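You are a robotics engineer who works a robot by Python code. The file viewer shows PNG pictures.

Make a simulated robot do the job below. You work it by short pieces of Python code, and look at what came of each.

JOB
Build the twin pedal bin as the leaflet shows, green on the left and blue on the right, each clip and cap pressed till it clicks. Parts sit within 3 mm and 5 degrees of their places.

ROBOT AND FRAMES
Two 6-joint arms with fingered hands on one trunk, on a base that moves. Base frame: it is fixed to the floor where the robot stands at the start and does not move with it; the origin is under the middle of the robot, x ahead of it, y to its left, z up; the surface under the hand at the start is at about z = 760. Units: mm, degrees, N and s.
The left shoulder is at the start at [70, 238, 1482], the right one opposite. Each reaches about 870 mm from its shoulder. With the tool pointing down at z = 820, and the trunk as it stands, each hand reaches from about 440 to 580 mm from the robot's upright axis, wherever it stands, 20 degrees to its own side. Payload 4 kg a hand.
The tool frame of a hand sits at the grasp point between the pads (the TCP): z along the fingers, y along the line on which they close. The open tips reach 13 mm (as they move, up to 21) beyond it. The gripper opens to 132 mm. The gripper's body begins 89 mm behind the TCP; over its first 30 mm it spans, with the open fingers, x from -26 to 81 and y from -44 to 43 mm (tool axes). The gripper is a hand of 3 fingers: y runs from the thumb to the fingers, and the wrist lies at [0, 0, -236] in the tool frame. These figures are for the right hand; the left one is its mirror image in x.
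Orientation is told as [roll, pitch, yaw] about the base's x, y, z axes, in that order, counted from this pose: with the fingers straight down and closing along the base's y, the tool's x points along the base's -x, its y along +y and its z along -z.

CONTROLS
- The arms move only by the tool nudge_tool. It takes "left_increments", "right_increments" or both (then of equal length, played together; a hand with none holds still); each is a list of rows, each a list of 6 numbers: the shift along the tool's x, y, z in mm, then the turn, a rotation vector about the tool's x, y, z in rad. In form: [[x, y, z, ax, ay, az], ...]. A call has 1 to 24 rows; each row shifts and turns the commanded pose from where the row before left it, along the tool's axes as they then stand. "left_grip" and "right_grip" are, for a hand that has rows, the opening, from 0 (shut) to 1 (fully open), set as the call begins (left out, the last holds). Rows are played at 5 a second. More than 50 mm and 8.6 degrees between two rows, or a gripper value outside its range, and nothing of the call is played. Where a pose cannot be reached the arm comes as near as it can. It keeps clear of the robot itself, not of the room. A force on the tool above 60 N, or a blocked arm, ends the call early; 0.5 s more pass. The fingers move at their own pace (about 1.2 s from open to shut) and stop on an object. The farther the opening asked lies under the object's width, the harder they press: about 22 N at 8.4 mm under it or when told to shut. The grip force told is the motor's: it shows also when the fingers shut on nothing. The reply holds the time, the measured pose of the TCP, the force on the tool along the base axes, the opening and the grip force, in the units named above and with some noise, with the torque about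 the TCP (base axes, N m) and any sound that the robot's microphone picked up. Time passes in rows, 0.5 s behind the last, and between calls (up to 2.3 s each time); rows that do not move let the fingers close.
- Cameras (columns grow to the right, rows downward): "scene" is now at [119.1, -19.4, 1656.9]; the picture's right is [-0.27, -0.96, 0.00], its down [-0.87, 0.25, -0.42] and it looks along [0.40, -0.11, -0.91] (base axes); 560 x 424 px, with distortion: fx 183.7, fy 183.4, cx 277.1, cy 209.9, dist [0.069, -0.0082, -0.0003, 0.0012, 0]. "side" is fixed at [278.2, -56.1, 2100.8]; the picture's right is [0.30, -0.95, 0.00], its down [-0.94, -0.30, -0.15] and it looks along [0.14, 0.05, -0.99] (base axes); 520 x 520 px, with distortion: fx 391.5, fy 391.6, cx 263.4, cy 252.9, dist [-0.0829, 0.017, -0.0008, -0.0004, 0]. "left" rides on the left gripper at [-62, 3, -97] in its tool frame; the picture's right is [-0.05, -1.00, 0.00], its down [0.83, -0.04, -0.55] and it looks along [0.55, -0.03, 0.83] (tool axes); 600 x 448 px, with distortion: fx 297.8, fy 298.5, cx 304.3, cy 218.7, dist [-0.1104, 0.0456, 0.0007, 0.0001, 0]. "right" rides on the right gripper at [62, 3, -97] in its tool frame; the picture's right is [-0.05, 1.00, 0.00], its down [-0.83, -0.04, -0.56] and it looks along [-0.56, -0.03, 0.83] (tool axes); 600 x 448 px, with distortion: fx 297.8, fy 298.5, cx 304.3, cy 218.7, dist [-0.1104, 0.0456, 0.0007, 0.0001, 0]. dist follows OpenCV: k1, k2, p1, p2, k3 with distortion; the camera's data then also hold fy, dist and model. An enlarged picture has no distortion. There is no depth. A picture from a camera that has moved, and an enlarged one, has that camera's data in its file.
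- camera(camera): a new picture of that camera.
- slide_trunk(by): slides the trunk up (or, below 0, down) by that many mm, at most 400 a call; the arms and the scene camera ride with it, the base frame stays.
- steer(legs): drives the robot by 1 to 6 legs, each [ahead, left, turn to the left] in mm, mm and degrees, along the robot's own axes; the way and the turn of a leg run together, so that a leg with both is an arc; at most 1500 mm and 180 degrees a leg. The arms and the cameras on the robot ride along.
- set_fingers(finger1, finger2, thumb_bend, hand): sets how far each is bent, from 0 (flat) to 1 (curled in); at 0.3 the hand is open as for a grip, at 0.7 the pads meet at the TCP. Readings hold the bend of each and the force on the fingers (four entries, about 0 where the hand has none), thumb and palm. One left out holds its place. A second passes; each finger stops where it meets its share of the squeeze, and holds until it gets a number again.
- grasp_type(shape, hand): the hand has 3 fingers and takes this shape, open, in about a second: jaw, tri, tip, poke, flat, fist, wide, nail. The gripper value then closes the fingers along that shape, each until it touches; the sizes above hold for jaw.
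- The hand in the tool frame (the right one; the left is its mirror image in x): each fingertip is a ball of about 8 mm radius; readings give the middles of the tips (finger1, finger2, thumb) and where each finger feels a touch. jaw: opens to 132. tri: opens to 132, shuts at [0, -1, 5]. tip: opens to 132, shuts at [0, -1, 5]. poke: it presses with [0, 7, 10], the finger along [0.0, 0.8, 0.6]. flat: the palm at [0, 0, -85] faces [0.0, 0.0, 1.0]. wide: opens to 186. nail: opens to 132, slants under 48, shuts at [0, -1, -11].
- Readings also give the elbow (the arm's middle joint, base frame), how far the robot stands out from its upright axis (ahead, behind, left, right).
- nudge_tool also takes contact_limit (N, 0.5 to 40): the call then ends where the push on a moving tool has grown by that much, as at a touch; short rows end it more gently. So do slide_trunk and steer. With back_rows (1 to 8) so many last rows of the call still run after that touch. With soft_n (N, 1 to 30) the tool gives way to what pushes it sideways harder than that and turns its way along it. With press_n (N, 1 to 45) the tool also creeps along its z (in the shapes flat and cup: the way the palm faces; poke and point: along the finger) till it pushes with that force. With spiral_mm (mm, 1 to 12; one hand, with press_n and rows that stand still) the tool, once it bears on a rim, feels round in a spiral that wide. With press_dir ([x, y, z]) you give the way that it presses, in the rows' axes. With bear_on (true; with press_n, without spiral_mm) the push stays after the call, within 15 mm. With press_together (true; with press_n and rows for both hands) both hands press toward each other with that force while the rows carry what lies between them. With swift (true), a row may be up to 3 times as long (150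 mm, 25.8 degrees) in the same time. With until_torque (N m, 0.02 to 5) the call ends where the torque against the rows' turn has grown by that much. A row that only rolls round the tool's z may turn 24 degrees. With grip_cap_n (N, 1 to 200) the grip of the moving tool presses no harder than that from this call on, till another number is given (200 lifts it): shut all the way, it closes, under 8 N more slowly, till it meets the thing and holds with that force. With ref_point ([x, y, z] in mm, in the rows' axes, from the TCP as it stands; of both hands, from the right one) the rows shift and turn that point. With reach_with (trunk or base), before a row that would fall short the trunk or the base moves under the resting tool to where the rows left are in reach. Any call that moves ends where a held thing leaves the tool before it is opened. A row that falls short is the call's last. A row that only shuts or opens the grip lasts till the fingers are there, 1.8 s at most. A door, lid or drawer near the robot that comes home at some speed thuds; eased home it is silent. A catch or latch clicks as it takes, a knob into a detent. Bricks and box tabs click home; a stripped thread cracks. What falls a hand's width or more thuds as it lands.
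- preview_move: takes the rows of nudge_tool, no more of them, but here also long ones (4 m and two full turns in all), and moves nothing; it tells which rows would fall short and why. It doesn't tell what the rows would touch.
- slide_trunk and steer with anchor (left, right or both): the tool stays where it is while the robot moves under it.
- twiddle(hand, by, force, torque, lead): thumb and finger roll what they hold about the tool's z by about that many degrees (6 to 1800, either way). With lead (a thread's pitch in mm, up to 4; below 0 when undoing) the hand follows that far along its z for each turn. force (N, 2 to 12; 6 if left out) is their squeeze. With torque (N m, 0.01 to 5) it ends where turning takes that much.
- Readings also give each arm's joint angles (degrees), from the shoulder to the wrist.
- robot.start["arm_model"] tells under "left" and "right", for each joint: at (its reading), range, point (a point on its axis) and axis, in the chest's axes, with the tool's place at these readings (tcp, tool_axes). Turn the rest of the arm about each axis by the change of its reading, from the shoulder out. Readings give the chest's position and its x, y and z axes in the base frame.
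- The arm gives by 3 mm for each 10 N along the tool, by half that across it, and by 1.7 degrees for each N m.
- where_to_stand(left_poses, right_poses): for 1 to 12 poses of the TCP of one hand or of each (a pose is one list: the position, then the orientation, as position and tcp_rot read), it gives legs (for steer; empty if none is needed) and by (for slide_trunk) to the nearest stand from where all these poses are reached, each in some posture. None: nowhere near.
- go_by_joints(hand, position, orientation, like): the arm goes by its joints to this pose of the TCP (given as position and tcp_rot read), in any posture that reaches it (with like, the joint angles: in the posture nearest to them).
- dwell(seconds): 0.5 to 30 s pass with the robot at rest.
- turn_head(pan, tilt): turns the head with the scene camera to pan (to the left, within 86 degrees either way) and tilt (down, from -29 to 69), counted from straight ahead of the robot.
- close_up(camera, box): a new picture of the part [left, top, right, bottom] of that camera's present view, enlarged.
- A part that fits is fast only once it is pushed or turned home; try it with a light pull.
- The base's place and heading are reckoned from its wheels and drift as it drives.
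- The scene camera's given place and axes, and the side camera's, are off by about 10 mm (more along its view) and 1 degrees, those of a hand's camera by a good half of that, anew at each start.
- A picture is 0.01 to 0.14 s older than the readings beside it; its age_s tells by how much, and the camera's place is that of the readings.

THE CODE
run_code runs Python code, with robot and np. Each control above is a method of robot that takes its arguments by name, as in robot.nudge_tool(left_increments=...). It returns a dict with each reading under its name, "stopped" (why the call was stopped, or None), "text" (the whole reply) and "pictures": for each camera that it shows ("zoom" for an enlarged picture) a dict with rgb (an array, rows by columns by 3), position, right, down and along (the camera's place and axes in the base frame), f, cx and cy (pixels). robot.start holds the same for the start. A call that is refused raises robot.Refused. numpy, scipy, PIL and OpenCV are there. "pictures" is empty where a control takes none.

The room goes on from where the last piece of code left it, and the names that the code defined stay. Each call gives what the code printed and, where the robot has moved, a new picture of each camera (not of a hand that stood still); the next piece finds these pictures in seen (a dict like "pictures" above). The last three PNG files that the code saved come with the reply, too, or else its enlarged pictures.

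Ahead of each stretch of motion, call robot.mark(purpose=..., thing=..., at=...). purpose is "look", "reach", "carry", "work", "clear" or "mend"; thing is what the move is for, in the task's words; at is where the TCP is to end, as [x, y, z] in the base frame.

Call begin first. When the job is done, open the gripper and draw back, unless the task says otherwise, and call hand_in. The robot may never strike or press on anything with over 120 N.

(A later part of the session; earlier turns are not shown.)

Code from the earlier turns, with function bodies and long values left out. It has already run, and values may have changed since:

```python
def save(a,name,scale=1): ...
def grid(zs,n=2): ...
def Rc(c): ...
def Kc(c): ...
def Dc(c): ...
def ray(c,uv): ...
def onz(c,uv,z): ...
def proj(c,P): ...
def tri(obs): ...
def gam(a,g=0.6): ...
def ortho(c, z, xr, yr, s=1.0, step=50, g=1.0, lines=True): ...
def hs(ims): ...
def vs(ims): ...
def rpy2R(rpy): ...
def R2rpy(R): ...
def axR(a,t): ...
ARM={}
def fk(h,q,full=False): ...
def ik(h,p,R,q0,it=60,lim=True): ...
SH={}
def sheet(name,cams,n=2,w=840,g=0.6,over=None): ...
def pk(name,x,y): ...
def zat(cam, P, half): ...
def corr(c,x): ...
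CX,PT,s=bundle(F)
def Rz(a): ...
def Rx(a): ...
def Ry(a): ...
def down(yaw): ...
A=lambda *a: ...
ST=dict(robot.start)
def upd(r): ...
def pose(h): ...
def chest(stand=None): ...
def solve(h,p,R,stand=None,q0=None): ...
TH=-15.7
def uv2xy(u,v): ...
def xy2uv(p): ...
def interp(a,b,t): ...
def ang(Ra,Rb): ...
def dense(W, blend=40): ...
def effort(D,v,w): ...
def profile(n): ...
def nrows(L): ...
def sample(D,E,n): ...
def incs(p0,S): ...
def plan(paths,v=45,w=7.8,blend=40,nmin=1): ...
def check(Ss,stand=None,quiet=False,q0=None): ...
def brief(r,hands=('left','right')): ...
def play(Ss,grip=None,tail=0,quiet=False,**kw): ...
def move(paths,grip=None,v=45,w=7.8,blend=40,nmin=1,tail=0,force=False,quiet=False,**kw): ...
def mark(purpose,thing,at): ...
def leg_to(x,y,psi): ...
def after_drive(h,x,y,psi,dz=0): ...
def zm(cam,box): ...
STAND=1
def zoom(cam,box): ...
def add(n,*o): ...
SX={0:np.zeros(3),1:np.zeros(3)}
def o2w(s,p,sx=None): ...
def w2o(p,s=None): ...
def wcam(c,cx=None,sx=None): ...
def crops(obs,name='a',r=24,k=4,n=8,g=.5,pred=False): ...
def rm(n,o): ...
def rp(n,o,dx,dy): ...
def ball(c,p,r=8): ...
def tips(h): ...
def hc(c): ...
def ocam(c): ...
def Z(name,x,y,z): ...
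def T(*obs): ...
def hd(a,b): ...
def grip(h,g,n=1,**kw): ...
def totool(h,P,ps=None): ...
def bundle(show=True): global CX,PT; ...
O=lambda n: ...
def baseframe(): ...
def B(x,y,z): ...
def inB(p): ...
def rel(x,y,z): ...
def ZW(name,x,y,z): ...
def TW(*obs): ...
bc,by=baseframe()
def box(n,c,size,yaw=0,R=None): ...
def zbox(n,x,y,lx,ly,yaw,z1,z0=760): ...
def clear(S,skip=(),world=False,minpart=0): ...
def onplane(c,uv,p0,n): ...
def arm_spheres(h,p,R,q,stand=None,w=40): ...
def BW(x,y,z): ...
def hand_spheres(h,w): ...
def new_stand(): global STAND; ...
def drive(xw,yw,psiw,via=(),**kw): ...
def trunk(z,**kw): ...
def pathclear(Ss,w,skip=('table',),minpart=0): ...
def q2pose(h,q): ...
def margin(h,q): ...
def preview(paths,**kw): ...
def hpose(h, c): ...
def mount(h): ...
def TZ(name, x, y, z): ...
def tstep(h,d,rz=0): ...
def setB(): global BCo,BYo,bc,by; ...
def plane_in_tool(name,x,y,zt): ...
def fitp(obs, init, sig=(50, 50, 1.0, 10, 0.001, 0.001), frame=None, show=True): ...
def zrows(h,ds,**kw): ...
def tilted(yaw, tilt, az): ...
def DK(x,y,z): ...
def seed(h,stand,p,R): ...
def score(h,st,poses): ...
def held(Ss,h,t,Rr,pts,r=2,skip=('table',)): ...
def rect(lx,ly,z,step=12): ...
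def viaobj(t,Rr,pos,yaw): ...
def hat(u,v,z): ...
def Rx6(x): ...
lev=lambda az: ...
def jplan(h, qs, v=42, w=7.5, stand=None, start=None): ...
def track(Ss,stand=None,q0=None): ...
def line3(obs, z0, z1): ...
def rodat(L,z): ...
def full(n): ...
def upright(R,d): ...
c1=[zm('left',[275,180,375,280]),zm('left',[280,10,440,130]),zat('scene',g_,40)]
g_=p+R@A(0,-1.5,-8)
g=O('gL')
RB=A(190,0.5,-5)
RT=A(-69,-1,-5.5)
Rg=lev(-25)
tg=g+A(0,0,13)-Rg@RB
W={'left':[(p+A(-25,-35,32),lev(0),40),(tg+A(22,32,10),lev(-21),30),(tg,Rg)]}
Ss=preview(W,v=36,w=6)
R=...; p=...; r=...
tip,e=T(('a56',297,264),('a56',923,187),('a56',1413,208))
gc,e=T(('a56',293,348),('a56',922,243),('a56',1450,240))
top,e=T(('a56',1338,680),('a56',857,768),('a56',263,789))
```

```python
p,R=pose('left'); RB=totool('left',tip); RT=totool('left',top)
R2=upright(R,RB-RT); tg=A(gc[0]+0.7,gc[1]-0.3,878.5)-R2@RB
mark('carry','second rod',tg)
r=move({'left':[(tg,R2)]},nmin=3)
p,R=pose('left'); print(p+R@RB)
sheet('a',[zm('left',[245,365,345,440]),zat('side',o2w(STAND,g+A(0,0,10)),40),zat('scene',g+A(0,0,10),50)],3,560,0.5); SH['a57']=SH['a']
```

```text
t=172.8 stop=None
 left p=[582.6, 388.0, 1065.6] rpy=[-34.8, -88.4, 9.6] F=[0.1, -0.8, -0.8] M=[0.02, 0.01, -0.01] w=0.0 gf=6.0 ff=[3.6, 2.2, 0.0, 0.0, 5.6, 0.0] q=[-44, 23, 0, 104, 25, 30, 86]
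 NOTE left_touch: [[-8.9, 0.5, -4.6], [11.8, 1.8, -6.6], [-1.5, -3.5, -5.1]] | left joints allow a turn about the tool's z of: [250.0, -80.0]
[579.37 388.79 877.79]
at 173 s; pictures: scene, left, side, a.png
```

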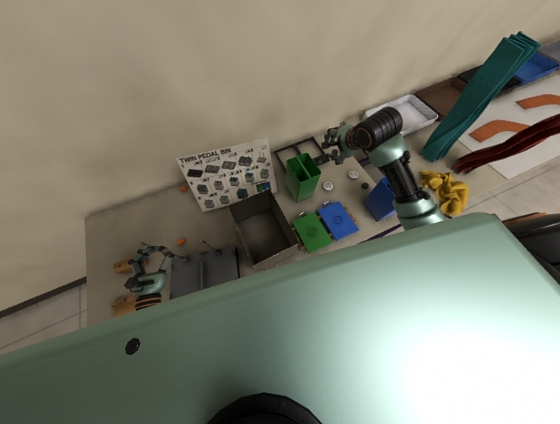

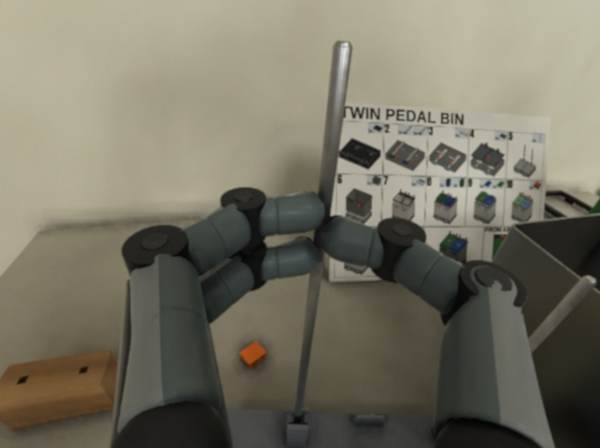

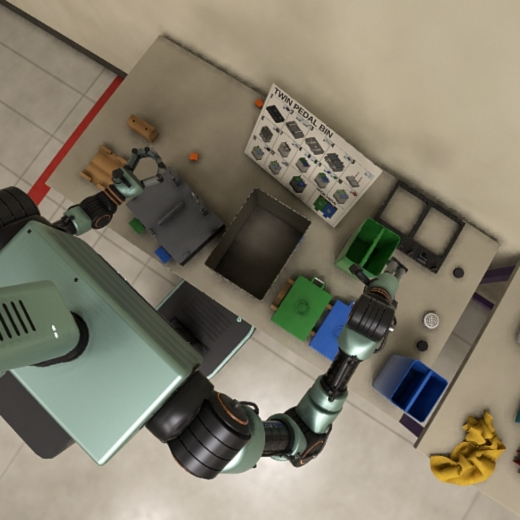

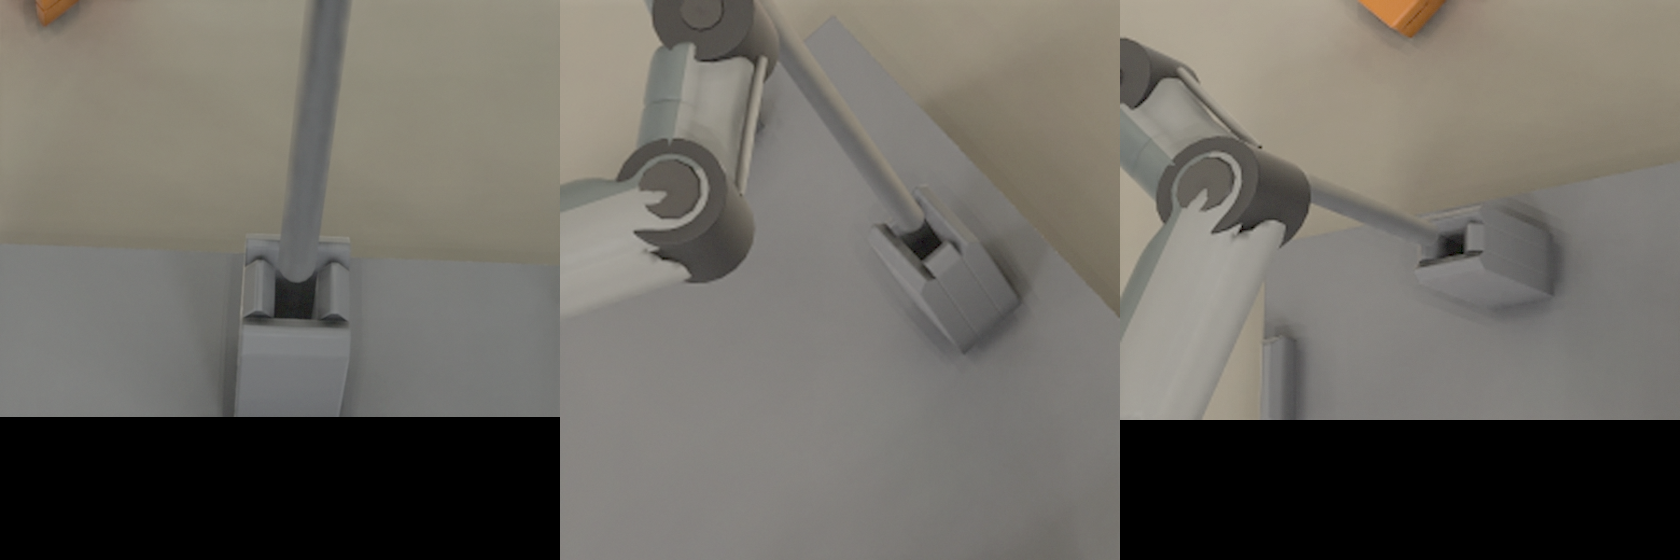

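```python
tip,e=T(('a57',297,264),('a57',912,220),('a57',1430,233)); print('tip',tip,np.round(e,1),totool('left',tip))
gc,e=T(('a57',296,286),('a57',922,243),('a57',1450,240)); print('guide',gc,np.round(e,1),tip-gc)
if np.linalg.norm((tip-gc)[:2])<2.3:
    RB=totool('left',tip)
    r=trunk(ST['chest position'][2]-98,contact_limit=3); brief(r,['left'])
    p,R=pose('left'); print('rod bottom',p+R@RB)
    sheet('a',[full('left'),zat('side',o2w(STAND,B(0,0,900)),200)],2,840,0.5); SH['a58']=SH['a']
```

```text
tip [579.4  387.99 878.1 ] [0.6 0.  0.6] [187.51   1.61   1.41]
guide [578.63 387.4  869.  ] [0.5 1.  0.7] [0.77 0.58 9.11]
chest [112.8, 221.3, 1400.4] the force on the tool changed by as much as was asked; the commanded pose is now the measured one
t=179.0 stop=the force on the tool changed by as much as was asked; the commanded pose is now the measured one
 left p=[582.3, 387.4, 973.4] rpy=[-32.9, -88.3, 7.6] F=[0.0, 0.0, -0.1] M=[0.01, -0.03, 0.04] w=0.0 gf=6.3 ff=[3.2, 3.0, 0.0, 0.1, 6.4, 0.0] q=[-45, 23, 0, 104, 25, 30, 85]
 NOTE left_touch: [[-9.8, 2.6, -4.3], [13.5, 1.2, -4.8], [1.2, -2.9, -4.9]]
rod bottom [578.75 387.52 785.91]
at 179 s; pictures: scene, right, left, side, a.png
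```

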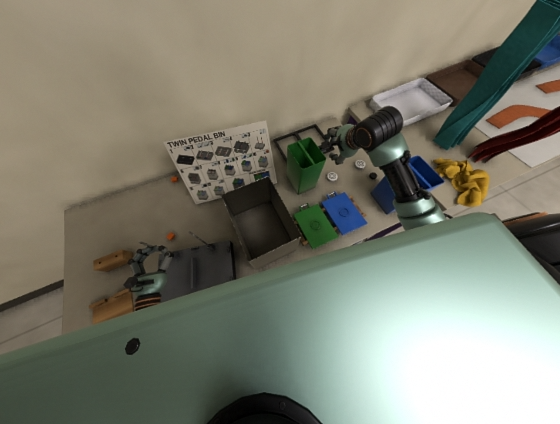

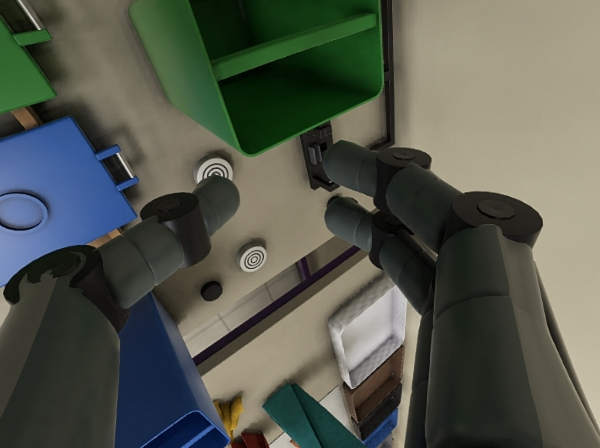

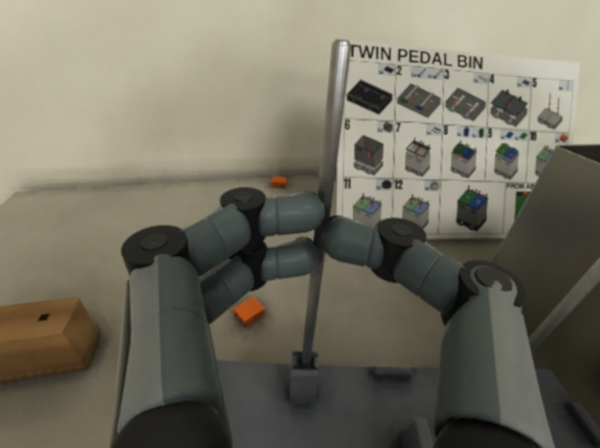

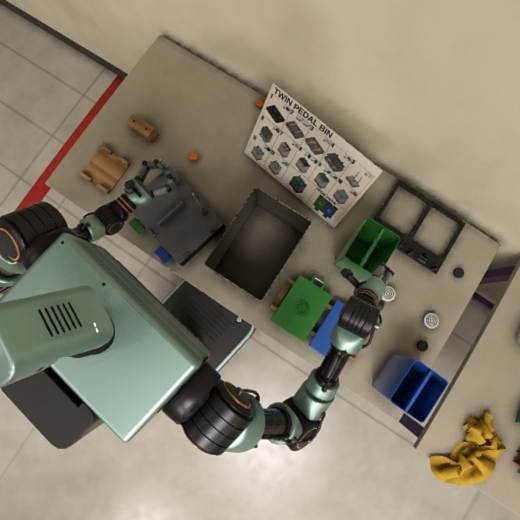

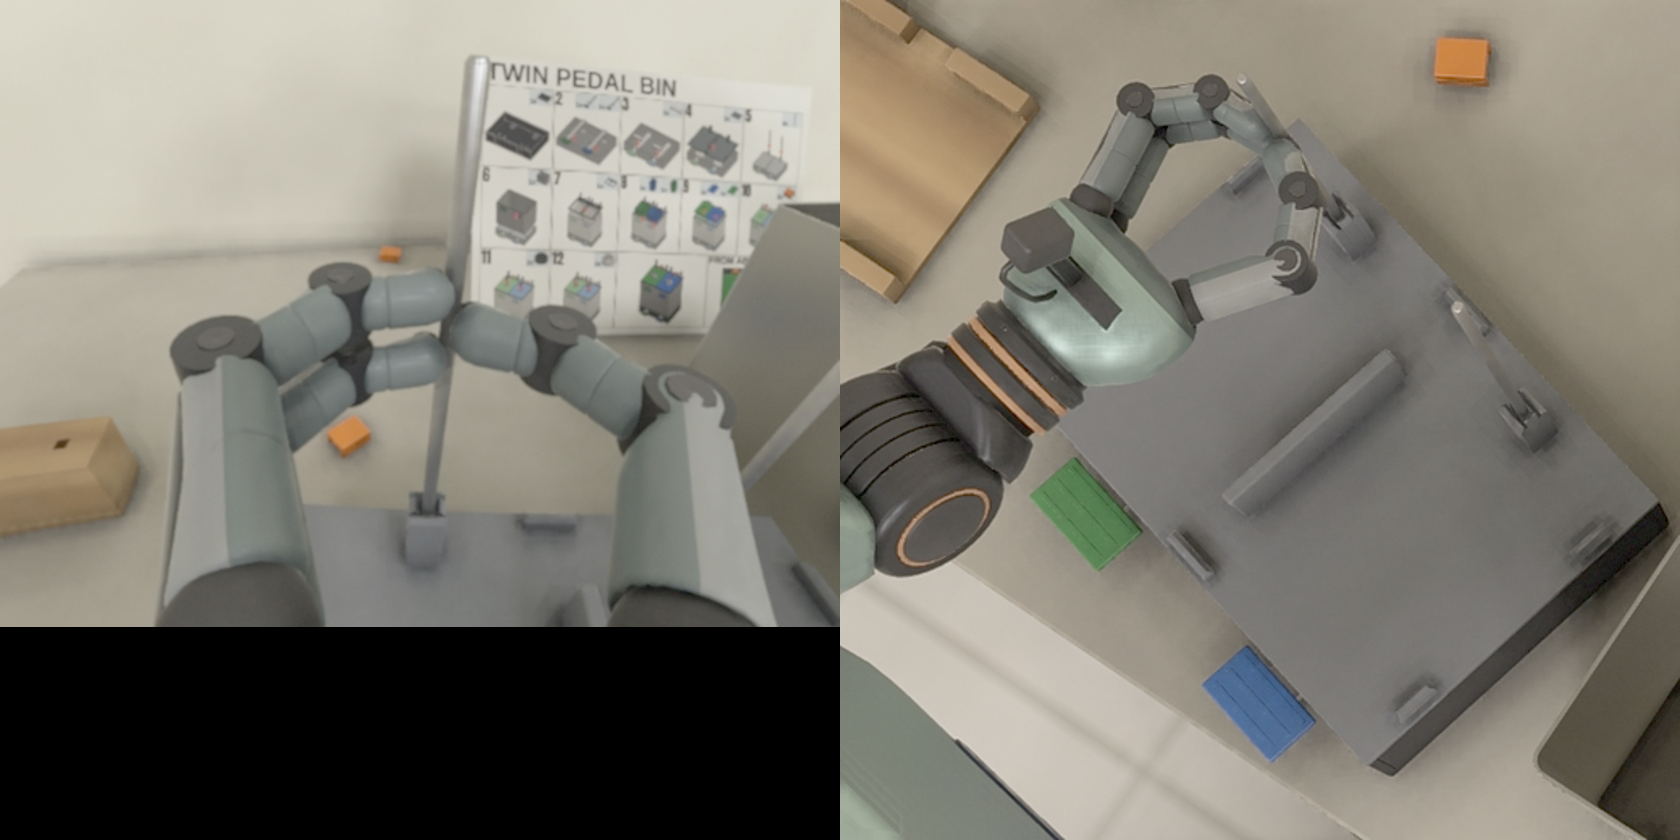

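```python
mark('clear','second rod',pose('left')[0])
r=grip('left',0.18,grip_cap_n=200)
for n,k in (('rodL','gL'),('rodR','gR')): zbox(n,*PT[k][:2],10,10,0,1046,783)
cp,cR=chest(); print('shoulder',[ (cp+cR@ARM[h]['pt'][1]).round() for h in ARM], [ARM[h]['pt'].round().tolist() for h in ARM][0])
sc=A(451.6,26.6,969)
sheet('a',[zat('side',sc-A(0,0,60),210),zat('scene',w2o(sc)-A(0,0,60),260),zm('left',[440,100,600,400])],3,560,0.6); SH['a59']=SH['a']
sheet('b',[zat('side',sc,190),zat('scene',w2o(sc),230)],2,840,0.6); SH['b59']=SH['b']
```

```text
t=180.4 stop=None
 left p=[582.1, 387.3, 973.7] rpy=[-34.0, -88.3, 8.7] F=[-0.5, -0.1, 0.4] M=[-0.03, 0.0, -0.02] w=22.1 gf=0.1 ff=[0.1, 0.0, 0.0, 0.0, 0.0, 0.1] q=[-45, 23, 0, 104, 25, 30, 85]
 NOTE left_mean force: [0.07, 0.18, -0.17] | right_mean force: [0.04, -0.09, -0.07] | left joints allow a turn about the tool's z of: [250.0, -80.0]
  tips [[-10.7, 20.0, -11.2], [11.9, 20.4, -9.6], [-0.5, -20.5, -12.0]] bend [0.68, 0.68, 0.52]
shoulder [array([ 263.,  418., 1401.]), array([  84.,  -23., 1401.])] [[66.0, 169.0, 0.0], [66.0, 239.0, 0.0], [125.0, 217.0, -72.0], [288.0, 165.0, -220.0], [392.0, 151.0, -211.0], [591.0, 136.0, -132.0], [591.0, 136.0, -187.0]]
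at 180 s; pictures: scene, left, side, a.png, b.png
```

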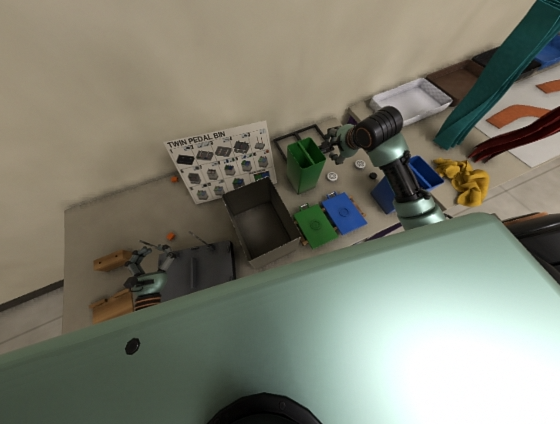

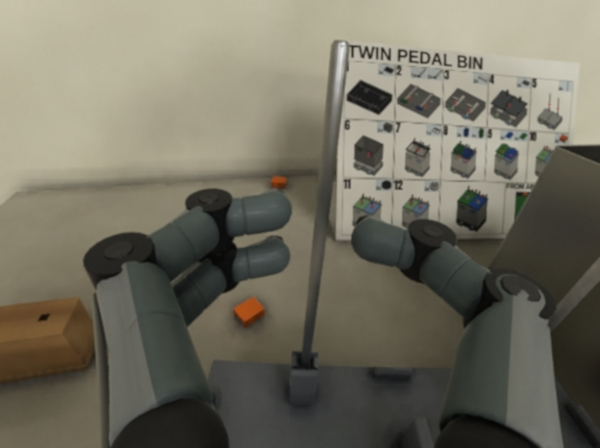

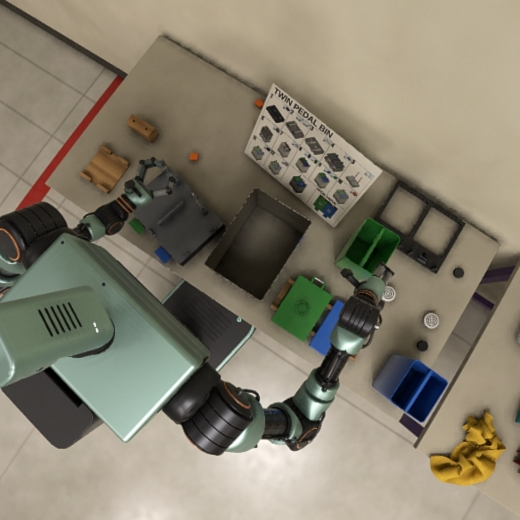

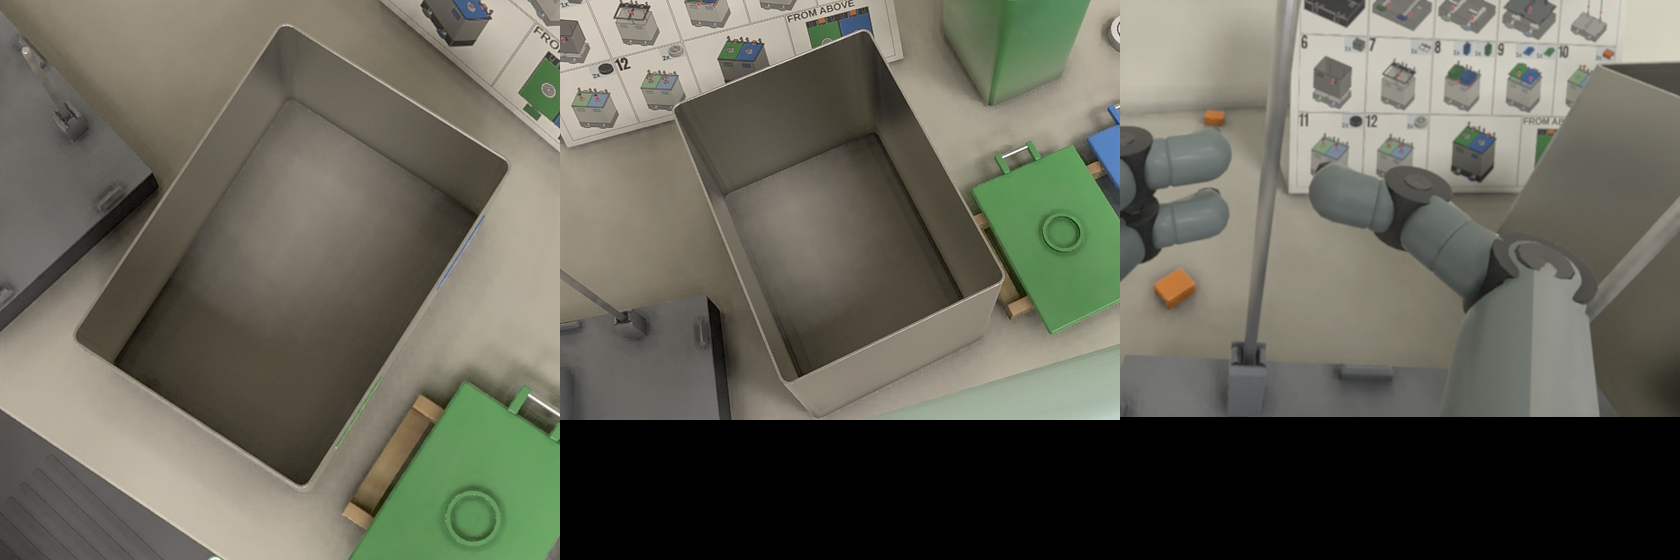

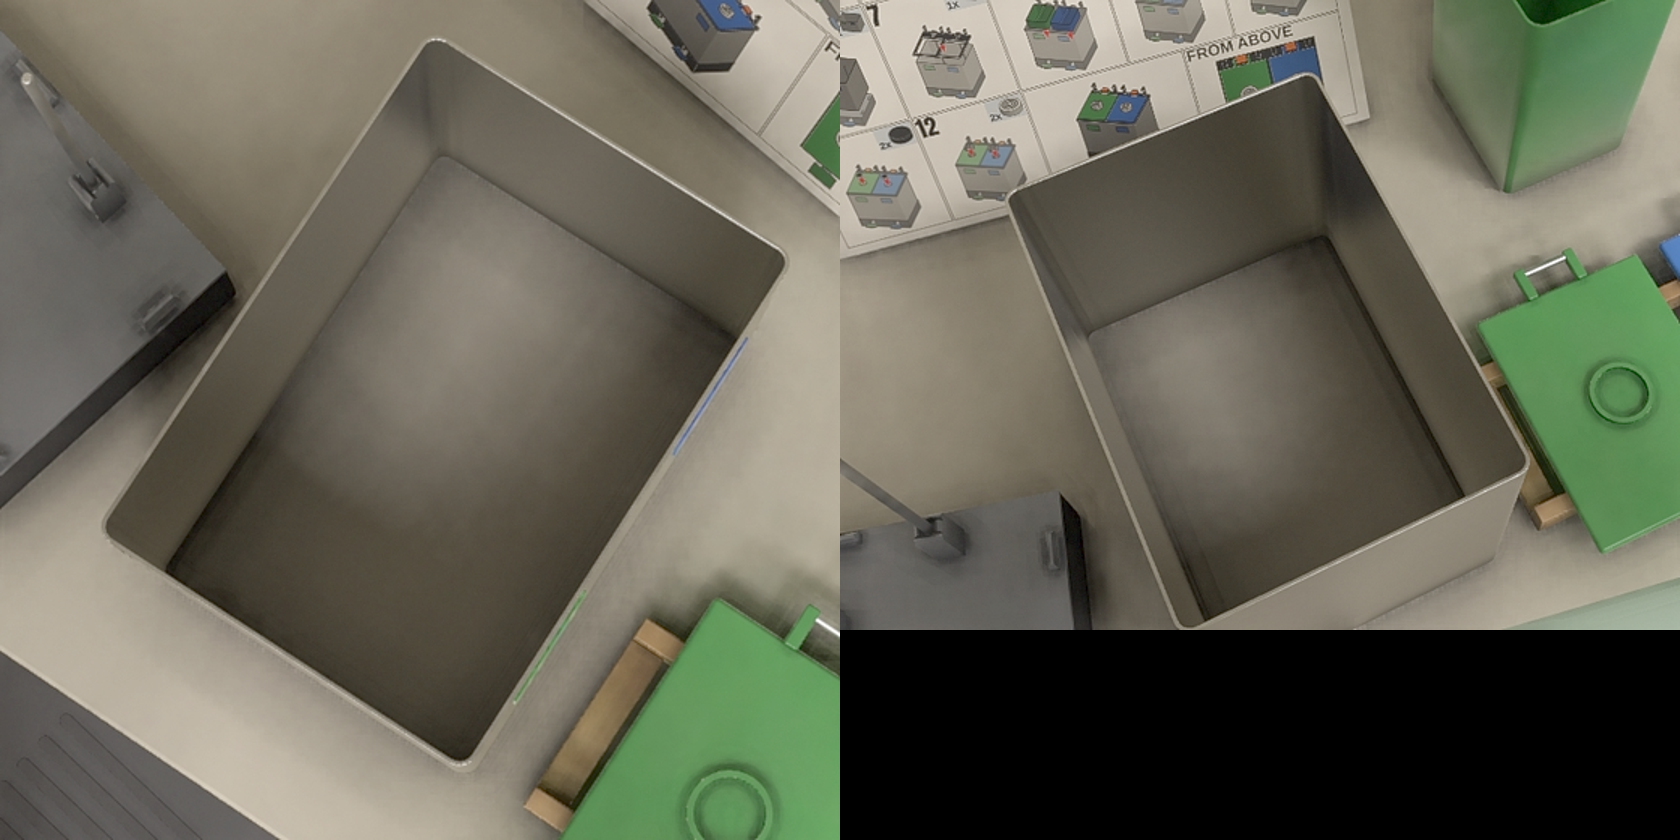

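```python
def vrot(a,t):
    K=np.array([[0,-a[2],a[1]],[a[2],0,-a[0]],[-a[1],a[0],0]]); t=np.radians(t)[...,None,None]
    return np.eye(3)+np.sin(t)*K+(1-np.cos(t))*(K@K)
def vik(h,P,R):
    # P,R in the chest frame; gives q (N,2,7) for both wrist branches and margins (N,2)
    m=ARM[h]; pt,ax,at=m['pt'],m['ax'],m['at']; w0=m['tcp']+m['T']@A(0,0,-236)
    Wt=P-236*R[:,:,2]; N=len(P); q=np.tile(A(0.,20.,80.),(N,1)); J3=[0,1,3]
    for it in range(14):
        Rr=np.tile(np.eye(3),(N,1,1)); t=np.zeros((N,3)); ps=[];as_=[]
        for k,i in enumerate(J3):
            ps.append(Rr@pt[i]+t); as_.append(Rr@ax[i]); Ri=vrot(ax[i],q[:,k]-at[i])
            t=t+np.einsum('nij,nj->ni',Rr,pt[i]-Ri@pt[i]); Rr=Rr@Ri
        w=Rr@w0+t; e=Wt-w
        if it==13: break
        J=np.stack([np.cross(a,w-p) for a,p in zip(as_,ps)],2)
        dq=np.linalg.solve(J.transpose(0,2,1)@J+100*np.eye(3),(J.transpose(0,2,1)@e[...,None]))[...,0]
        dq*=np.minimum(1,0.45/np.maximum(np.abs(dq).max(1),1e-9))[:,None]; q+=np.degrees(dq); q[:,2]=np.clip(q[:,2],10,160)
    err=np.linalg.norm(e,axis=1)
    M=Rr.transpose(0,2,1)@R@m['T'].T; a5,a6,a7=ax[4],ax[5],ax[6]
    d=M@a7; out=np.zeros((N,2,7)); sa=lambda a,u,v: np.degrees(np.arctan2(np.cross(u,v)@a,(u*v).sum(-1)-(u@a)*(v@a)))
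    cur=sa(a6,a5,a7)
    for b,sg in enumerate((-1,1)):
        d6=sg*np.sign(cur*at[5])*np.degrees(np.arccos(np.clip(d@a5,-1,1)))-cur
        R6=vrot(a6,d6); d5=sa(a5,R6@a7,d); R56=vrot(a5,d5)@R6
        d7=sa(a7,np.tile(a6,(N,1)),(R56.transpose(0,2,1)@M)@a6)
        wr=lambda x:(x+180)%360-180
        out[:,b]=np.c_[q[:,0],q[:,1],np.zeros(N),q[:,2],wr(d5+at[4]),wr(d6+at[5]),wr(d7+at[6])]
    r=m['rng']; mg=np.minimum(out-r[:,0],r[:,1]-out); mg[...,2]=999; mg[...,3]=np.minimum(mg[...,3],out[...,3]-18)
    mg[...,1]=np.minimum(np.minimum(mg[...,1],76-out[...,1]),out[...,1]+10+np.maximum(0,out[...,0]-20)*0.27)
    mg=mg.min(-1); mg[err>1]=np.minimum(-err[err>1,None]/5-10,mg[err>1])
    return out,mg
def vst(h,P,R,st):
    P=np.array(P,float).reshape(-1,3); R=np.array(R,float).reshape(-1,3,3); cp,cR=chest(st)
    return vik(h,(P-cp)@cR,cR.T@R)
for h in ARM:
    q,mg=vst(h,*pose(h),None); print(h,np.round(q),mg,ST[h+'_joint angles'])
# reach map at carrying height, robot frame, chest 1492
def rmap(h,R,z,xs,ys,zc=1492):
    P=np.array([(x,y,z) for x in xs for y in ys],float); q,mg=vst(h,P,np.tile(R,(len(P),1,1)),(0,0,0,zc))
    print('     ',' '.join('%4d'%y for y in ys))
    for x,row in zip(xs,mg.max(1).reshape(len(xs),-1)): print('%5d'%x,' '.join('%4d'%v if v>-1 else '   .' for v in row))
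xs=range(800,250,-60); ys=range(600,-150,-60)
for tilt,az in ((0,0),(30,0),(50,0),(50,-45),(50,-90),(35,-90)):
    print('left tilt',tilt,'az',az); rmap('left',tilted(az,tilt,az),1250,xs,ys)
```

```text
left [[[ -44.   22.    0.  104. -156.  -30.  -94.]
  [ -44.   22.    0.  104.   24.   30.   86.]]] [[ 8.28 22.12]] [-44.6, 22.7, 0.0, 104.3, 25.2, 30.1, 85.4]
right [[[   3.   32.    0.  123.   26.  -87.   17.]
  [   3.   32.    0.  123. -154.   87. -163.]]] [[20.9   8.99]] [2.5, 32.7, 0.0, 124.0, 26.9, -87.2, 17.8]
left tilt 0 az 0
       600  540  480  420  360  300  240  180  120   60    0  -60 -120
  800    .    .    .    .    .    .    .    .    .    .    .    .    .
  740    .    .    .    .    .    .    .    .    .    .    .    .    .
  680    .    .    .    9    5    2    1    2    5    5    .    .    .
  620    .    7    0    .    .    .    .    .    .    .    .    .    .
  560    2    .    .    .    .    .    .    .    .    .    .    .    .
  500    .    .    .    .    .    .    .    .    .    .    .    .    .
  440    .    5    0    .    .    .    .    .    .    .    .    .    .
  380    .    .    .    .    .    .    .    .    .    .    .    .    .
  320    .    .    .    .    .    .    .    .    .    .    .    .    .
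  260    .    .    .    .    .    .    .    .    .    .    .    .    .
left tilt 30 az 0
       600  540  480  420  360  300  240  180  120   60    0  -60 -120
  800    .    .    .    4   19   25   21   15   10    4    .    .    .
  740    .   15   32   28   25   23   18   10    3    .    .    .    .
  680   28   28   24   20   17   14   13    5    .    .    .    .    .
  620   25   27   23   17   12    7    6    0    .    .    .    .    .
  560    8    9   15   22   11    3    0    .    .    .    .    .    .
  500    .    .    .    .   15    1    .    .    .    .    .    .    .
  440    .    .    .    .    .    0    .    .    .    .    .    .    .
  380    .    .    .    .    .    .    .    .    .    .    .    .    .
  320    .    .    .    .    .    .    .    .    .    .    .    .    .
  260    .    .    .    .    .    .    .    .    .    .    .    .    .
left tilt 50 az 0
       600  540  480  420  360  300  240  180  120   60    0  -60 -120
  800    .   12   31   38   31   24   16    9    2    .    .    .    .
  740   26   39   43   40   32   23   13    4    .    .    .    .    .
  680   26   28   33   41   35   24   11    .    .    .    .    .    .
  620   10   12   18   28   29   26    9    .    .    .    .    .    .
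  560    .    .    .    .   17   14    9    .    .    .    .    .    .
  500    .    .    .    .    .    2    1    .    .    .    .    .    .
  440    .    .    .    .    .    .    .    .    .    .    .    .    .
  380    .    .    .    .    .    .    .    .    .    .    .    .    .
  320    .    .    .    .    .    .    .    .    .    .    .    .    .
  260    .    .    .    .    .    .    .    .    .    .    .    .    .
left tilt 50 az -45
       600  540  480  420  360  300  240  180  120   60    0  -60 -120
  800    .    .    .    .    .    7   21   27   20   14    9    5    .
  740    .    .    .   15   33   34   32   25   17    9    2    .    .
  680    .    .   27   32   33   33   31   24   14    5    .    .    .
  620    .   25   24   26   31   36   32   25   12    0    .    .    .
  560   16   11    8    8   14   25   28   25   12    .    .    .    .
  500    0    .    .    .    .    .   16   13   11    .    .    .    .
  440    .    .    .    .    .    .    .    1    0    .    .    .    .
  380    .    .    .    .    .    .    .    .    .    .    .    .    .
  320    .    .    .    .    .    .    .    .    .    .    .    .    .
  260    .    .    .    .    .    .    .    .    .    .    .    .    .
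left tilt 50 az -90
       600  540  480  420  360  300  240  180  120   60    0  -60 -120
  800    .    .    .    .    .    .    .    .    .    .    .    .    .
  740    .    .    .    .    .    .    .    .    .    .    .    .    .
  680    .    .    .    .    .    .    .   11   13   16   15   10    .
  620    .    .    .    .    1    2    3    5    6    8    9    2    .
  560    .    .    .    .    0    2    4    4    3    3    4    .    .
  500    .    .    .    0    5    8    8    6    3    0    .    .    .
  440    .    .    2   11   12   18   19   13    5    .    .    .    .
  380    .    .    .    .    .    .    0   17   12    .    .    .    .
  320    .    .    .    .    .    .    .    .    3    .    .    .    .
  260    .    .    .    .    .    .    .    .    .    .    .    .    .
left tilt 35 az -90
       600  540  480  420  360  300  240  180  120   60    0  -60 -120
  800    .    .    .    .    .    .    .    .    .    .    .    .    .
  740    .    .    .    .    .    .    .    .    .    .    .    .    .
  680    .    .    .    .    .    .    7    7    9   11   11    7    .
  620    .    .    .    2    .    .    .    .    0    1    4    .    .
  560    .    .    .    .    .    .    .    .    .    .    .    .    .
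  500    .    .    .    0    0    0    .    .    .    .    .    .    .
  440    .    0    8    8   13   12    4    .    .    .    .    .    .
  380    0    .    .    .    .    .   15    3    .    .    .    .    .
  320    .    .    .    .    .    .    .    1    .    .    .    .    .
  260    .    .    .    .    .    .    .    .    .    .    .    .    .
at 180 s; pictures: none, as the robot has not moved
```

```python
SHY=-14.6-90   # the shell's own +X (to its back wall) points to heading SHY+180
def shell_path(depth,n=8):
    y0=75.4; y1=by; zt=1046+10+210-depth; out=[]
    c0=A(451.6,26.6,0); c1=A(bc[0],bc[1],0)
    for z in np.linspace(969-depth,zt,5): out.append((c0+A(0,0,z),y0+(y1-y0)*0.4*max(0,(z-(969-depth+70)))/(zt-(969-depth+70))))
    for k in np.linspace(0,1,n)[1:]: out.append((c0+(c1-c0)*k+A(0,0,zt),y0+(y1-y0)*(0.4+0.6*k)))
    for z in np.linspace(zt,1035-depth,4)[1:]: out.append((c1+A(0,0,z),y1))
    return out
def shellR(h,alpha,flip):
    # tool in the shell's frame: closing along X, leaning to -Y by alpha
    return tilted(-90+(180 if flip else 0),alpha,-90)
res=[]
sp=shell_path(45); P=np.array([s[0] for s in sp])
stands=[(u,v,th) for u in range(-350,121,50) for v in range(-350,900,50) for th in range(-75,46,10)]
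SP=np.array([np.r_[uv2xy(u,v),1492] for u,v,th in stands]); SR=np.array([Rz(th+TH) for u,v,th in stands])
import time
for h in ('left','right'):
  for alpha in ((15,25,35,45,55) if h=='left' else (-25,-10,0,15,30,45)):
    for flip in (0,1):
        Rs=np.array([Rz(s[1])@shellR(h,alpha,flip) for s in sp])
        Pc=np.einsum('sji,snj->sni',SR,P[None]-SP[:,None])-A(8.4,1.5,0); Rcs=np.einsum('sji,njk->snik',SR,Rs)
        d=np.linalg.norm(Pc-236*Rcs[...,2]-ARM[h]['pt'][1],axis=2); ok=np.where((d.max(1)<640)&(d.min(1)>230))[0]
        if not len(ok): continue
        q,mg=vik(h,Pc[ok].reshape(-1,3),Rcs[ok].reshape(-1,3,3)); mg=mg.reshape(len(ok),len(sp),2).min(1)
        i,b=np.unravel_index(mg.argmax(),mg.shape); print(h,alpha,flip,'best',round(mg.max(),1),stands[ok[i]],'branch',b)
```

```text
left 15 0 best 4.1 (-300, 100, -25) branch 0
left 15 1 best -2.0 (-300, 100, -25) branch 0
left 25 0 best 5.8 (-300, 200, -25) branch 0
left 25 1 best -0.9 (-250, 100, -15) branch 0
left 35 0 best 2.3 (-300, 250, -25) branch 0
left 35 1 best -4.5 (-250, 250, -25) branch 0
left 45 0 best -4.9 (-250, 250, -25) branch 0
left 45 1 best -6.4 (-250, 250, -25) branch 0
left 55 0 best -9.8 (-250, 300, -25) branch 0
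left 55 1 best -9.8 (-250, 300, -25) branch 0
right -25 0 best 2.0 (-200, 150, 45) branch 0
right -25 1 best -1.5 (-150, 100, 45) branch 0
right -10 0 best -7.1 (-250, 200, 45) branch 0
right -10 1 best -7.1 (-250, 200, 45) branch 0
right 0 0 best -9.2 (-300, 300, 35) branch 0
right 0 1 best -9.2 (-300, 300, 35) branch 0
right 15 0 best -10.5 (-200, 500, 5) branch 0
right 15 1 best -10.5 (-200, 500, 5) branch 0
right 30 0 best -9.1 (-150, 700, -5) branch 0
right 30 1 best -9.1 (-150, 700, -5) branch 0
right 45 0 best -7.8 (-200, 700, 5) branch 0
right 45 1 best -7.8 (-200, 700, 5) branch 0
at 180 s; pictures: none, as the robot has not moved
```

```python
def scan(h,poses,stands,zcs):
    # poses: list of (p,R) in world; zcs: chest height for each pose
    P=np.array([p for p,R in poses]); Rs=np.array([R for p,R in poses])
    SP=np.array([np.r_[uv2xy(u,v),0] for u,v,th in stands]); SR=np.array([Rz(th+TH) for u,v,th in stands])
    Pc=np.einsum('sji,snj->sni',SR,P[None]-SP[:,None])-A(8.4,1.5,0); Pc[...,2]-=np.array(zcs); Rcs=np.einsum('sji,njk->snik',SR,Rs)
    d=np.linalg.norm(Pc-236*Rcs[...,2]-ARM[h]['pt'][1],axis=2); ok=np.where((d.max(1)<650)&(d.min(1)>200))[0]
    M=np.full((len(stands),len(poses),2),-99.)
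    if len(ok):
        q,mg=vik(h,Pc[ok].reshape(-1,3),Rcs[ok].reshape(-1,3,3)); M[ok]=mg.reshape(len(ok),len(poses),2)
    return M
stands=[(u,v,th) for u in range(-375,121,25) for v in range(-100,600,25) for th in range(-55,20,5)]
c0=A(451.6,26.6,0); c1=A(bc[0],bc[1],0)
for depth in (45,70):
  for alpha in (20,30,40):
    for flip in (0,):
        zt=1266-depth; S0_=shellR('left',alpha,flip); best=None
        for zc0 in (1200,1300,1400):
          for y_mid in (30,0):
            poses=[(c0+A(0,0,969-depth),Rz(75.4)@S0_),(c0+A(0,0,zt),Rz(y_mid)@S0_),((c0+c1)/2+A(0,0,zt),Rz((y_mid+by)/2)@S0_),(c1+A(0,0,zt),Rz(by)@S0_)]
            M=scan('left',poses,stands,[zc0,1492,1492,1492]); m=M.min(1); i,b=np.unravel_index(m.argmax(),m.shape)
            if best is None or m.max()>best[0]: best=(round(m.max(),1),stands[i],b,zc0,y_mid,np.round(M[i,:,b]))
        print(depth,alpha,flip,best)
```

```text
45 20 0 (np.float64(12.3), (-375, 325, -40), np.int64(0), 1300, 30, array([21., 22., 13., 12.]))
45 30 0 (np.float64(17.0), (-350, 400, -40), np.int64(0), 1200, 30, array([19., 27., 21., 17.]))
45 40 0 (np.float64(16.9), (-375, 400, -40), np.int64(0), 1200, 30, array([17., 29., 33., 17.]))
70 20 0 (np.float64(15.0), (-375, 325, -40), np.int64(0), 1300, 30, array([15., 26., 16., 15.]))
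70 30 0 (np.float64(18.3), (-350, 400, -40), np.int64(0), 1200, 0, array([19., 28., 19., 18.]))
70 40 0 (np.float64(18.1), (-375, 375, -40), np.int64(0), 1200, 30, array([18., 30., 34., 19.]))
at 180 s; pictures: none, as the robot has not moved
```

```python
c=dict(robot.start['pictures']['side']); c['cam']='side'
def foot(u,v,th):
    return np.array([np.r_[uv2xy(u,v),0]+Rz(th+TH)@A(x,y,0) for x,y in ((235,200),(235,-200),(-260,-200),(-260,200),(235,200))])
sheet('a',[c,full('side')],2,700,0.6,over=[(foot(-350,400,-40),(255,0,0))])
S0_=shellR('left',30,0); depth=45; zt=1266-depth
for st in [(-350,400,-40),(-325,375,-37),(-300,350,-35),(-275,325,-32)]:
    poses=[(c0+(c1-c0)*k+A(0,0,zt),Rz(75.4+(by-75.4)*min(1,k*1.25))@S0_) for k in np.linspace(0,1,9)]
    print(st,np.round(scan('left',poses,[st],[1492]*9)[0,:,0]))
st=(*uv2xy(-350,400),-40+TH,1492)
print(np.round(vst('left',[p for p,R in poses],[R for p,R in poses],st)[0][:,0]))
```

```text
(-350, 400, -40) [19. 23. 22. 22. 22. 21. 16. 14. 17.]
(-325, 375, -37) [14. 18. 19. 19. 21. 20. 15. 14. 16.]
(-300, 350, -35) [10. 15. 16. 17. 20. 21. 16. 16. 11.]
(-275, 325, -32) [ 4. 10. 13. 14. 18. 20. 16. 17.  9.]
[[  58.   -1.    0.   52.  -20.  -87.  129.]
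 [  48.    5.    0.   71.   -7.  -91.  110.]
 [  41.   14.    0.   82.   10.  -93.   95.]
 [  37.   25.    0.   86.   29.  -93.   82.]
 [  34.   35.    0.   85.   46.  -93.   67.]
 [  33.   42.    0.   81.   60.  -94.   49.]
 [  34.   46.    0.   74.   69.  -99.   29.]
 [  32.   51.    0.   72.   75. -101.   21.]
 [  25.   59.    0.   74.   83.  -97.   19.]]
at 180 s; pictures: a.png
```

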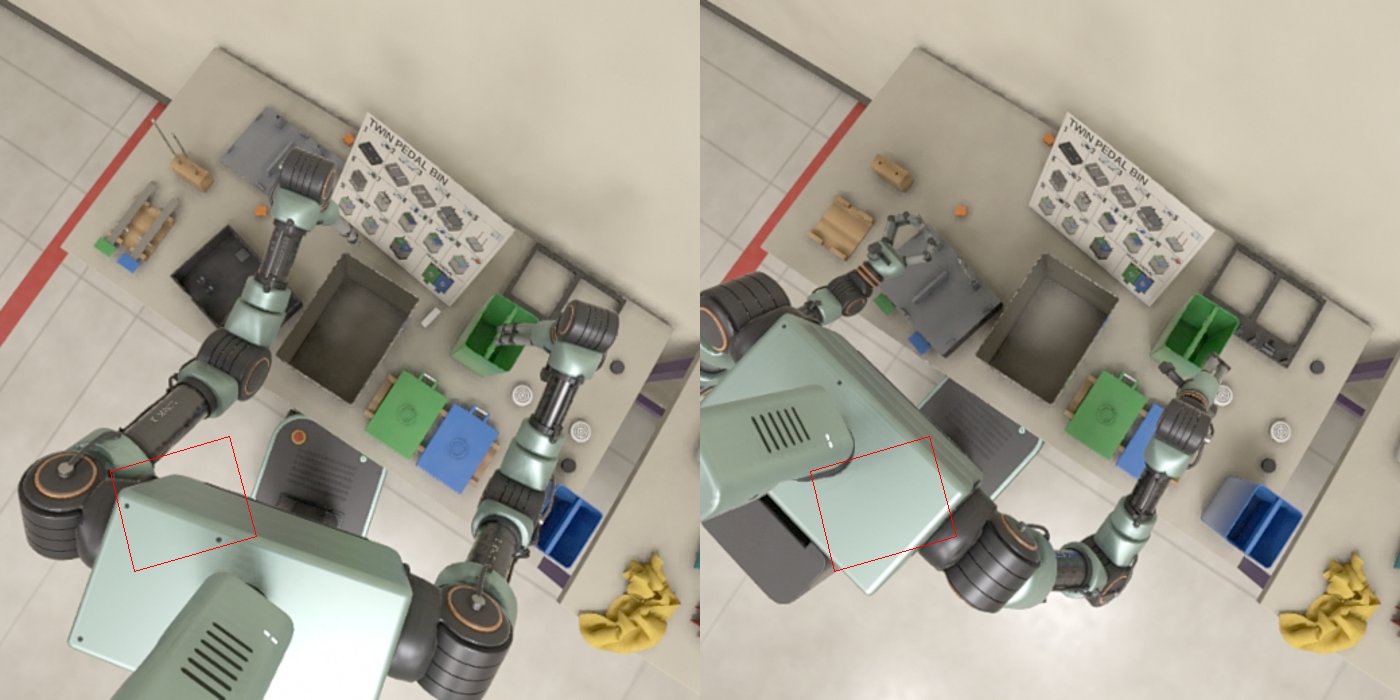

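```python
x0,y0,h0=ST['robot x, y, heading']; w0=o2w(STAND,rel(-70,4,0)); tx,ty=uv2xy(-345,395); tpsi=-39+TH
pt_=w2o(A(tx,ty,0)); mark('clear','second rod',after_drive('left',pt_[0],pt_[1],tpsi-SX[STAND][2]))
r=drive(tx,ty,tpsi,via=[(w0[0],w0[1],h0+SX[STAND][2])])
print(xy2uv(o2w(STAND,rel(0,0,0))))
sheet('a',[full('scene'),full('side'),full('left'),zat('scene',B(0,-150,850),420)],2,840,0.6); SH['a60']=SH['a']
```

```text
legs [[-70.0, 4.0, 0.0], [-360.2, 1.4, -30.4]] -> [-241.1, 468.9, -51.7]
t=183.9 stop=None
 left p=[251.1, 381.8, 974.6] rpy=[-34.7, -88.5, -20.2] F=[0.5, -0.3, -0.9] M=[0.01, 0.0, 0.02] w=22.0 gf=0.2 ff=[0.0, 0.0, 0.0, 0.1, 0.1, 0.0] q=[-45, 23, 0, 104, 25, 30, 86]
 right p=[-176.3, -141.4, 1077.4] rpy=[35.0, -0.2, -142.1] F=[0.4, 0.9, -0.3] M=[-0.02, -0.02, -0.02] w=31.4 gf=0.0 ff=[0.0, 0.0, 0.0, 0.1, 0.0, 0.0] q=[2, 33, 0, 124, 27, -87, 18]
[-351.98  397.  ]
at 184 s; pictures: scene, right, left, side, a.png
```

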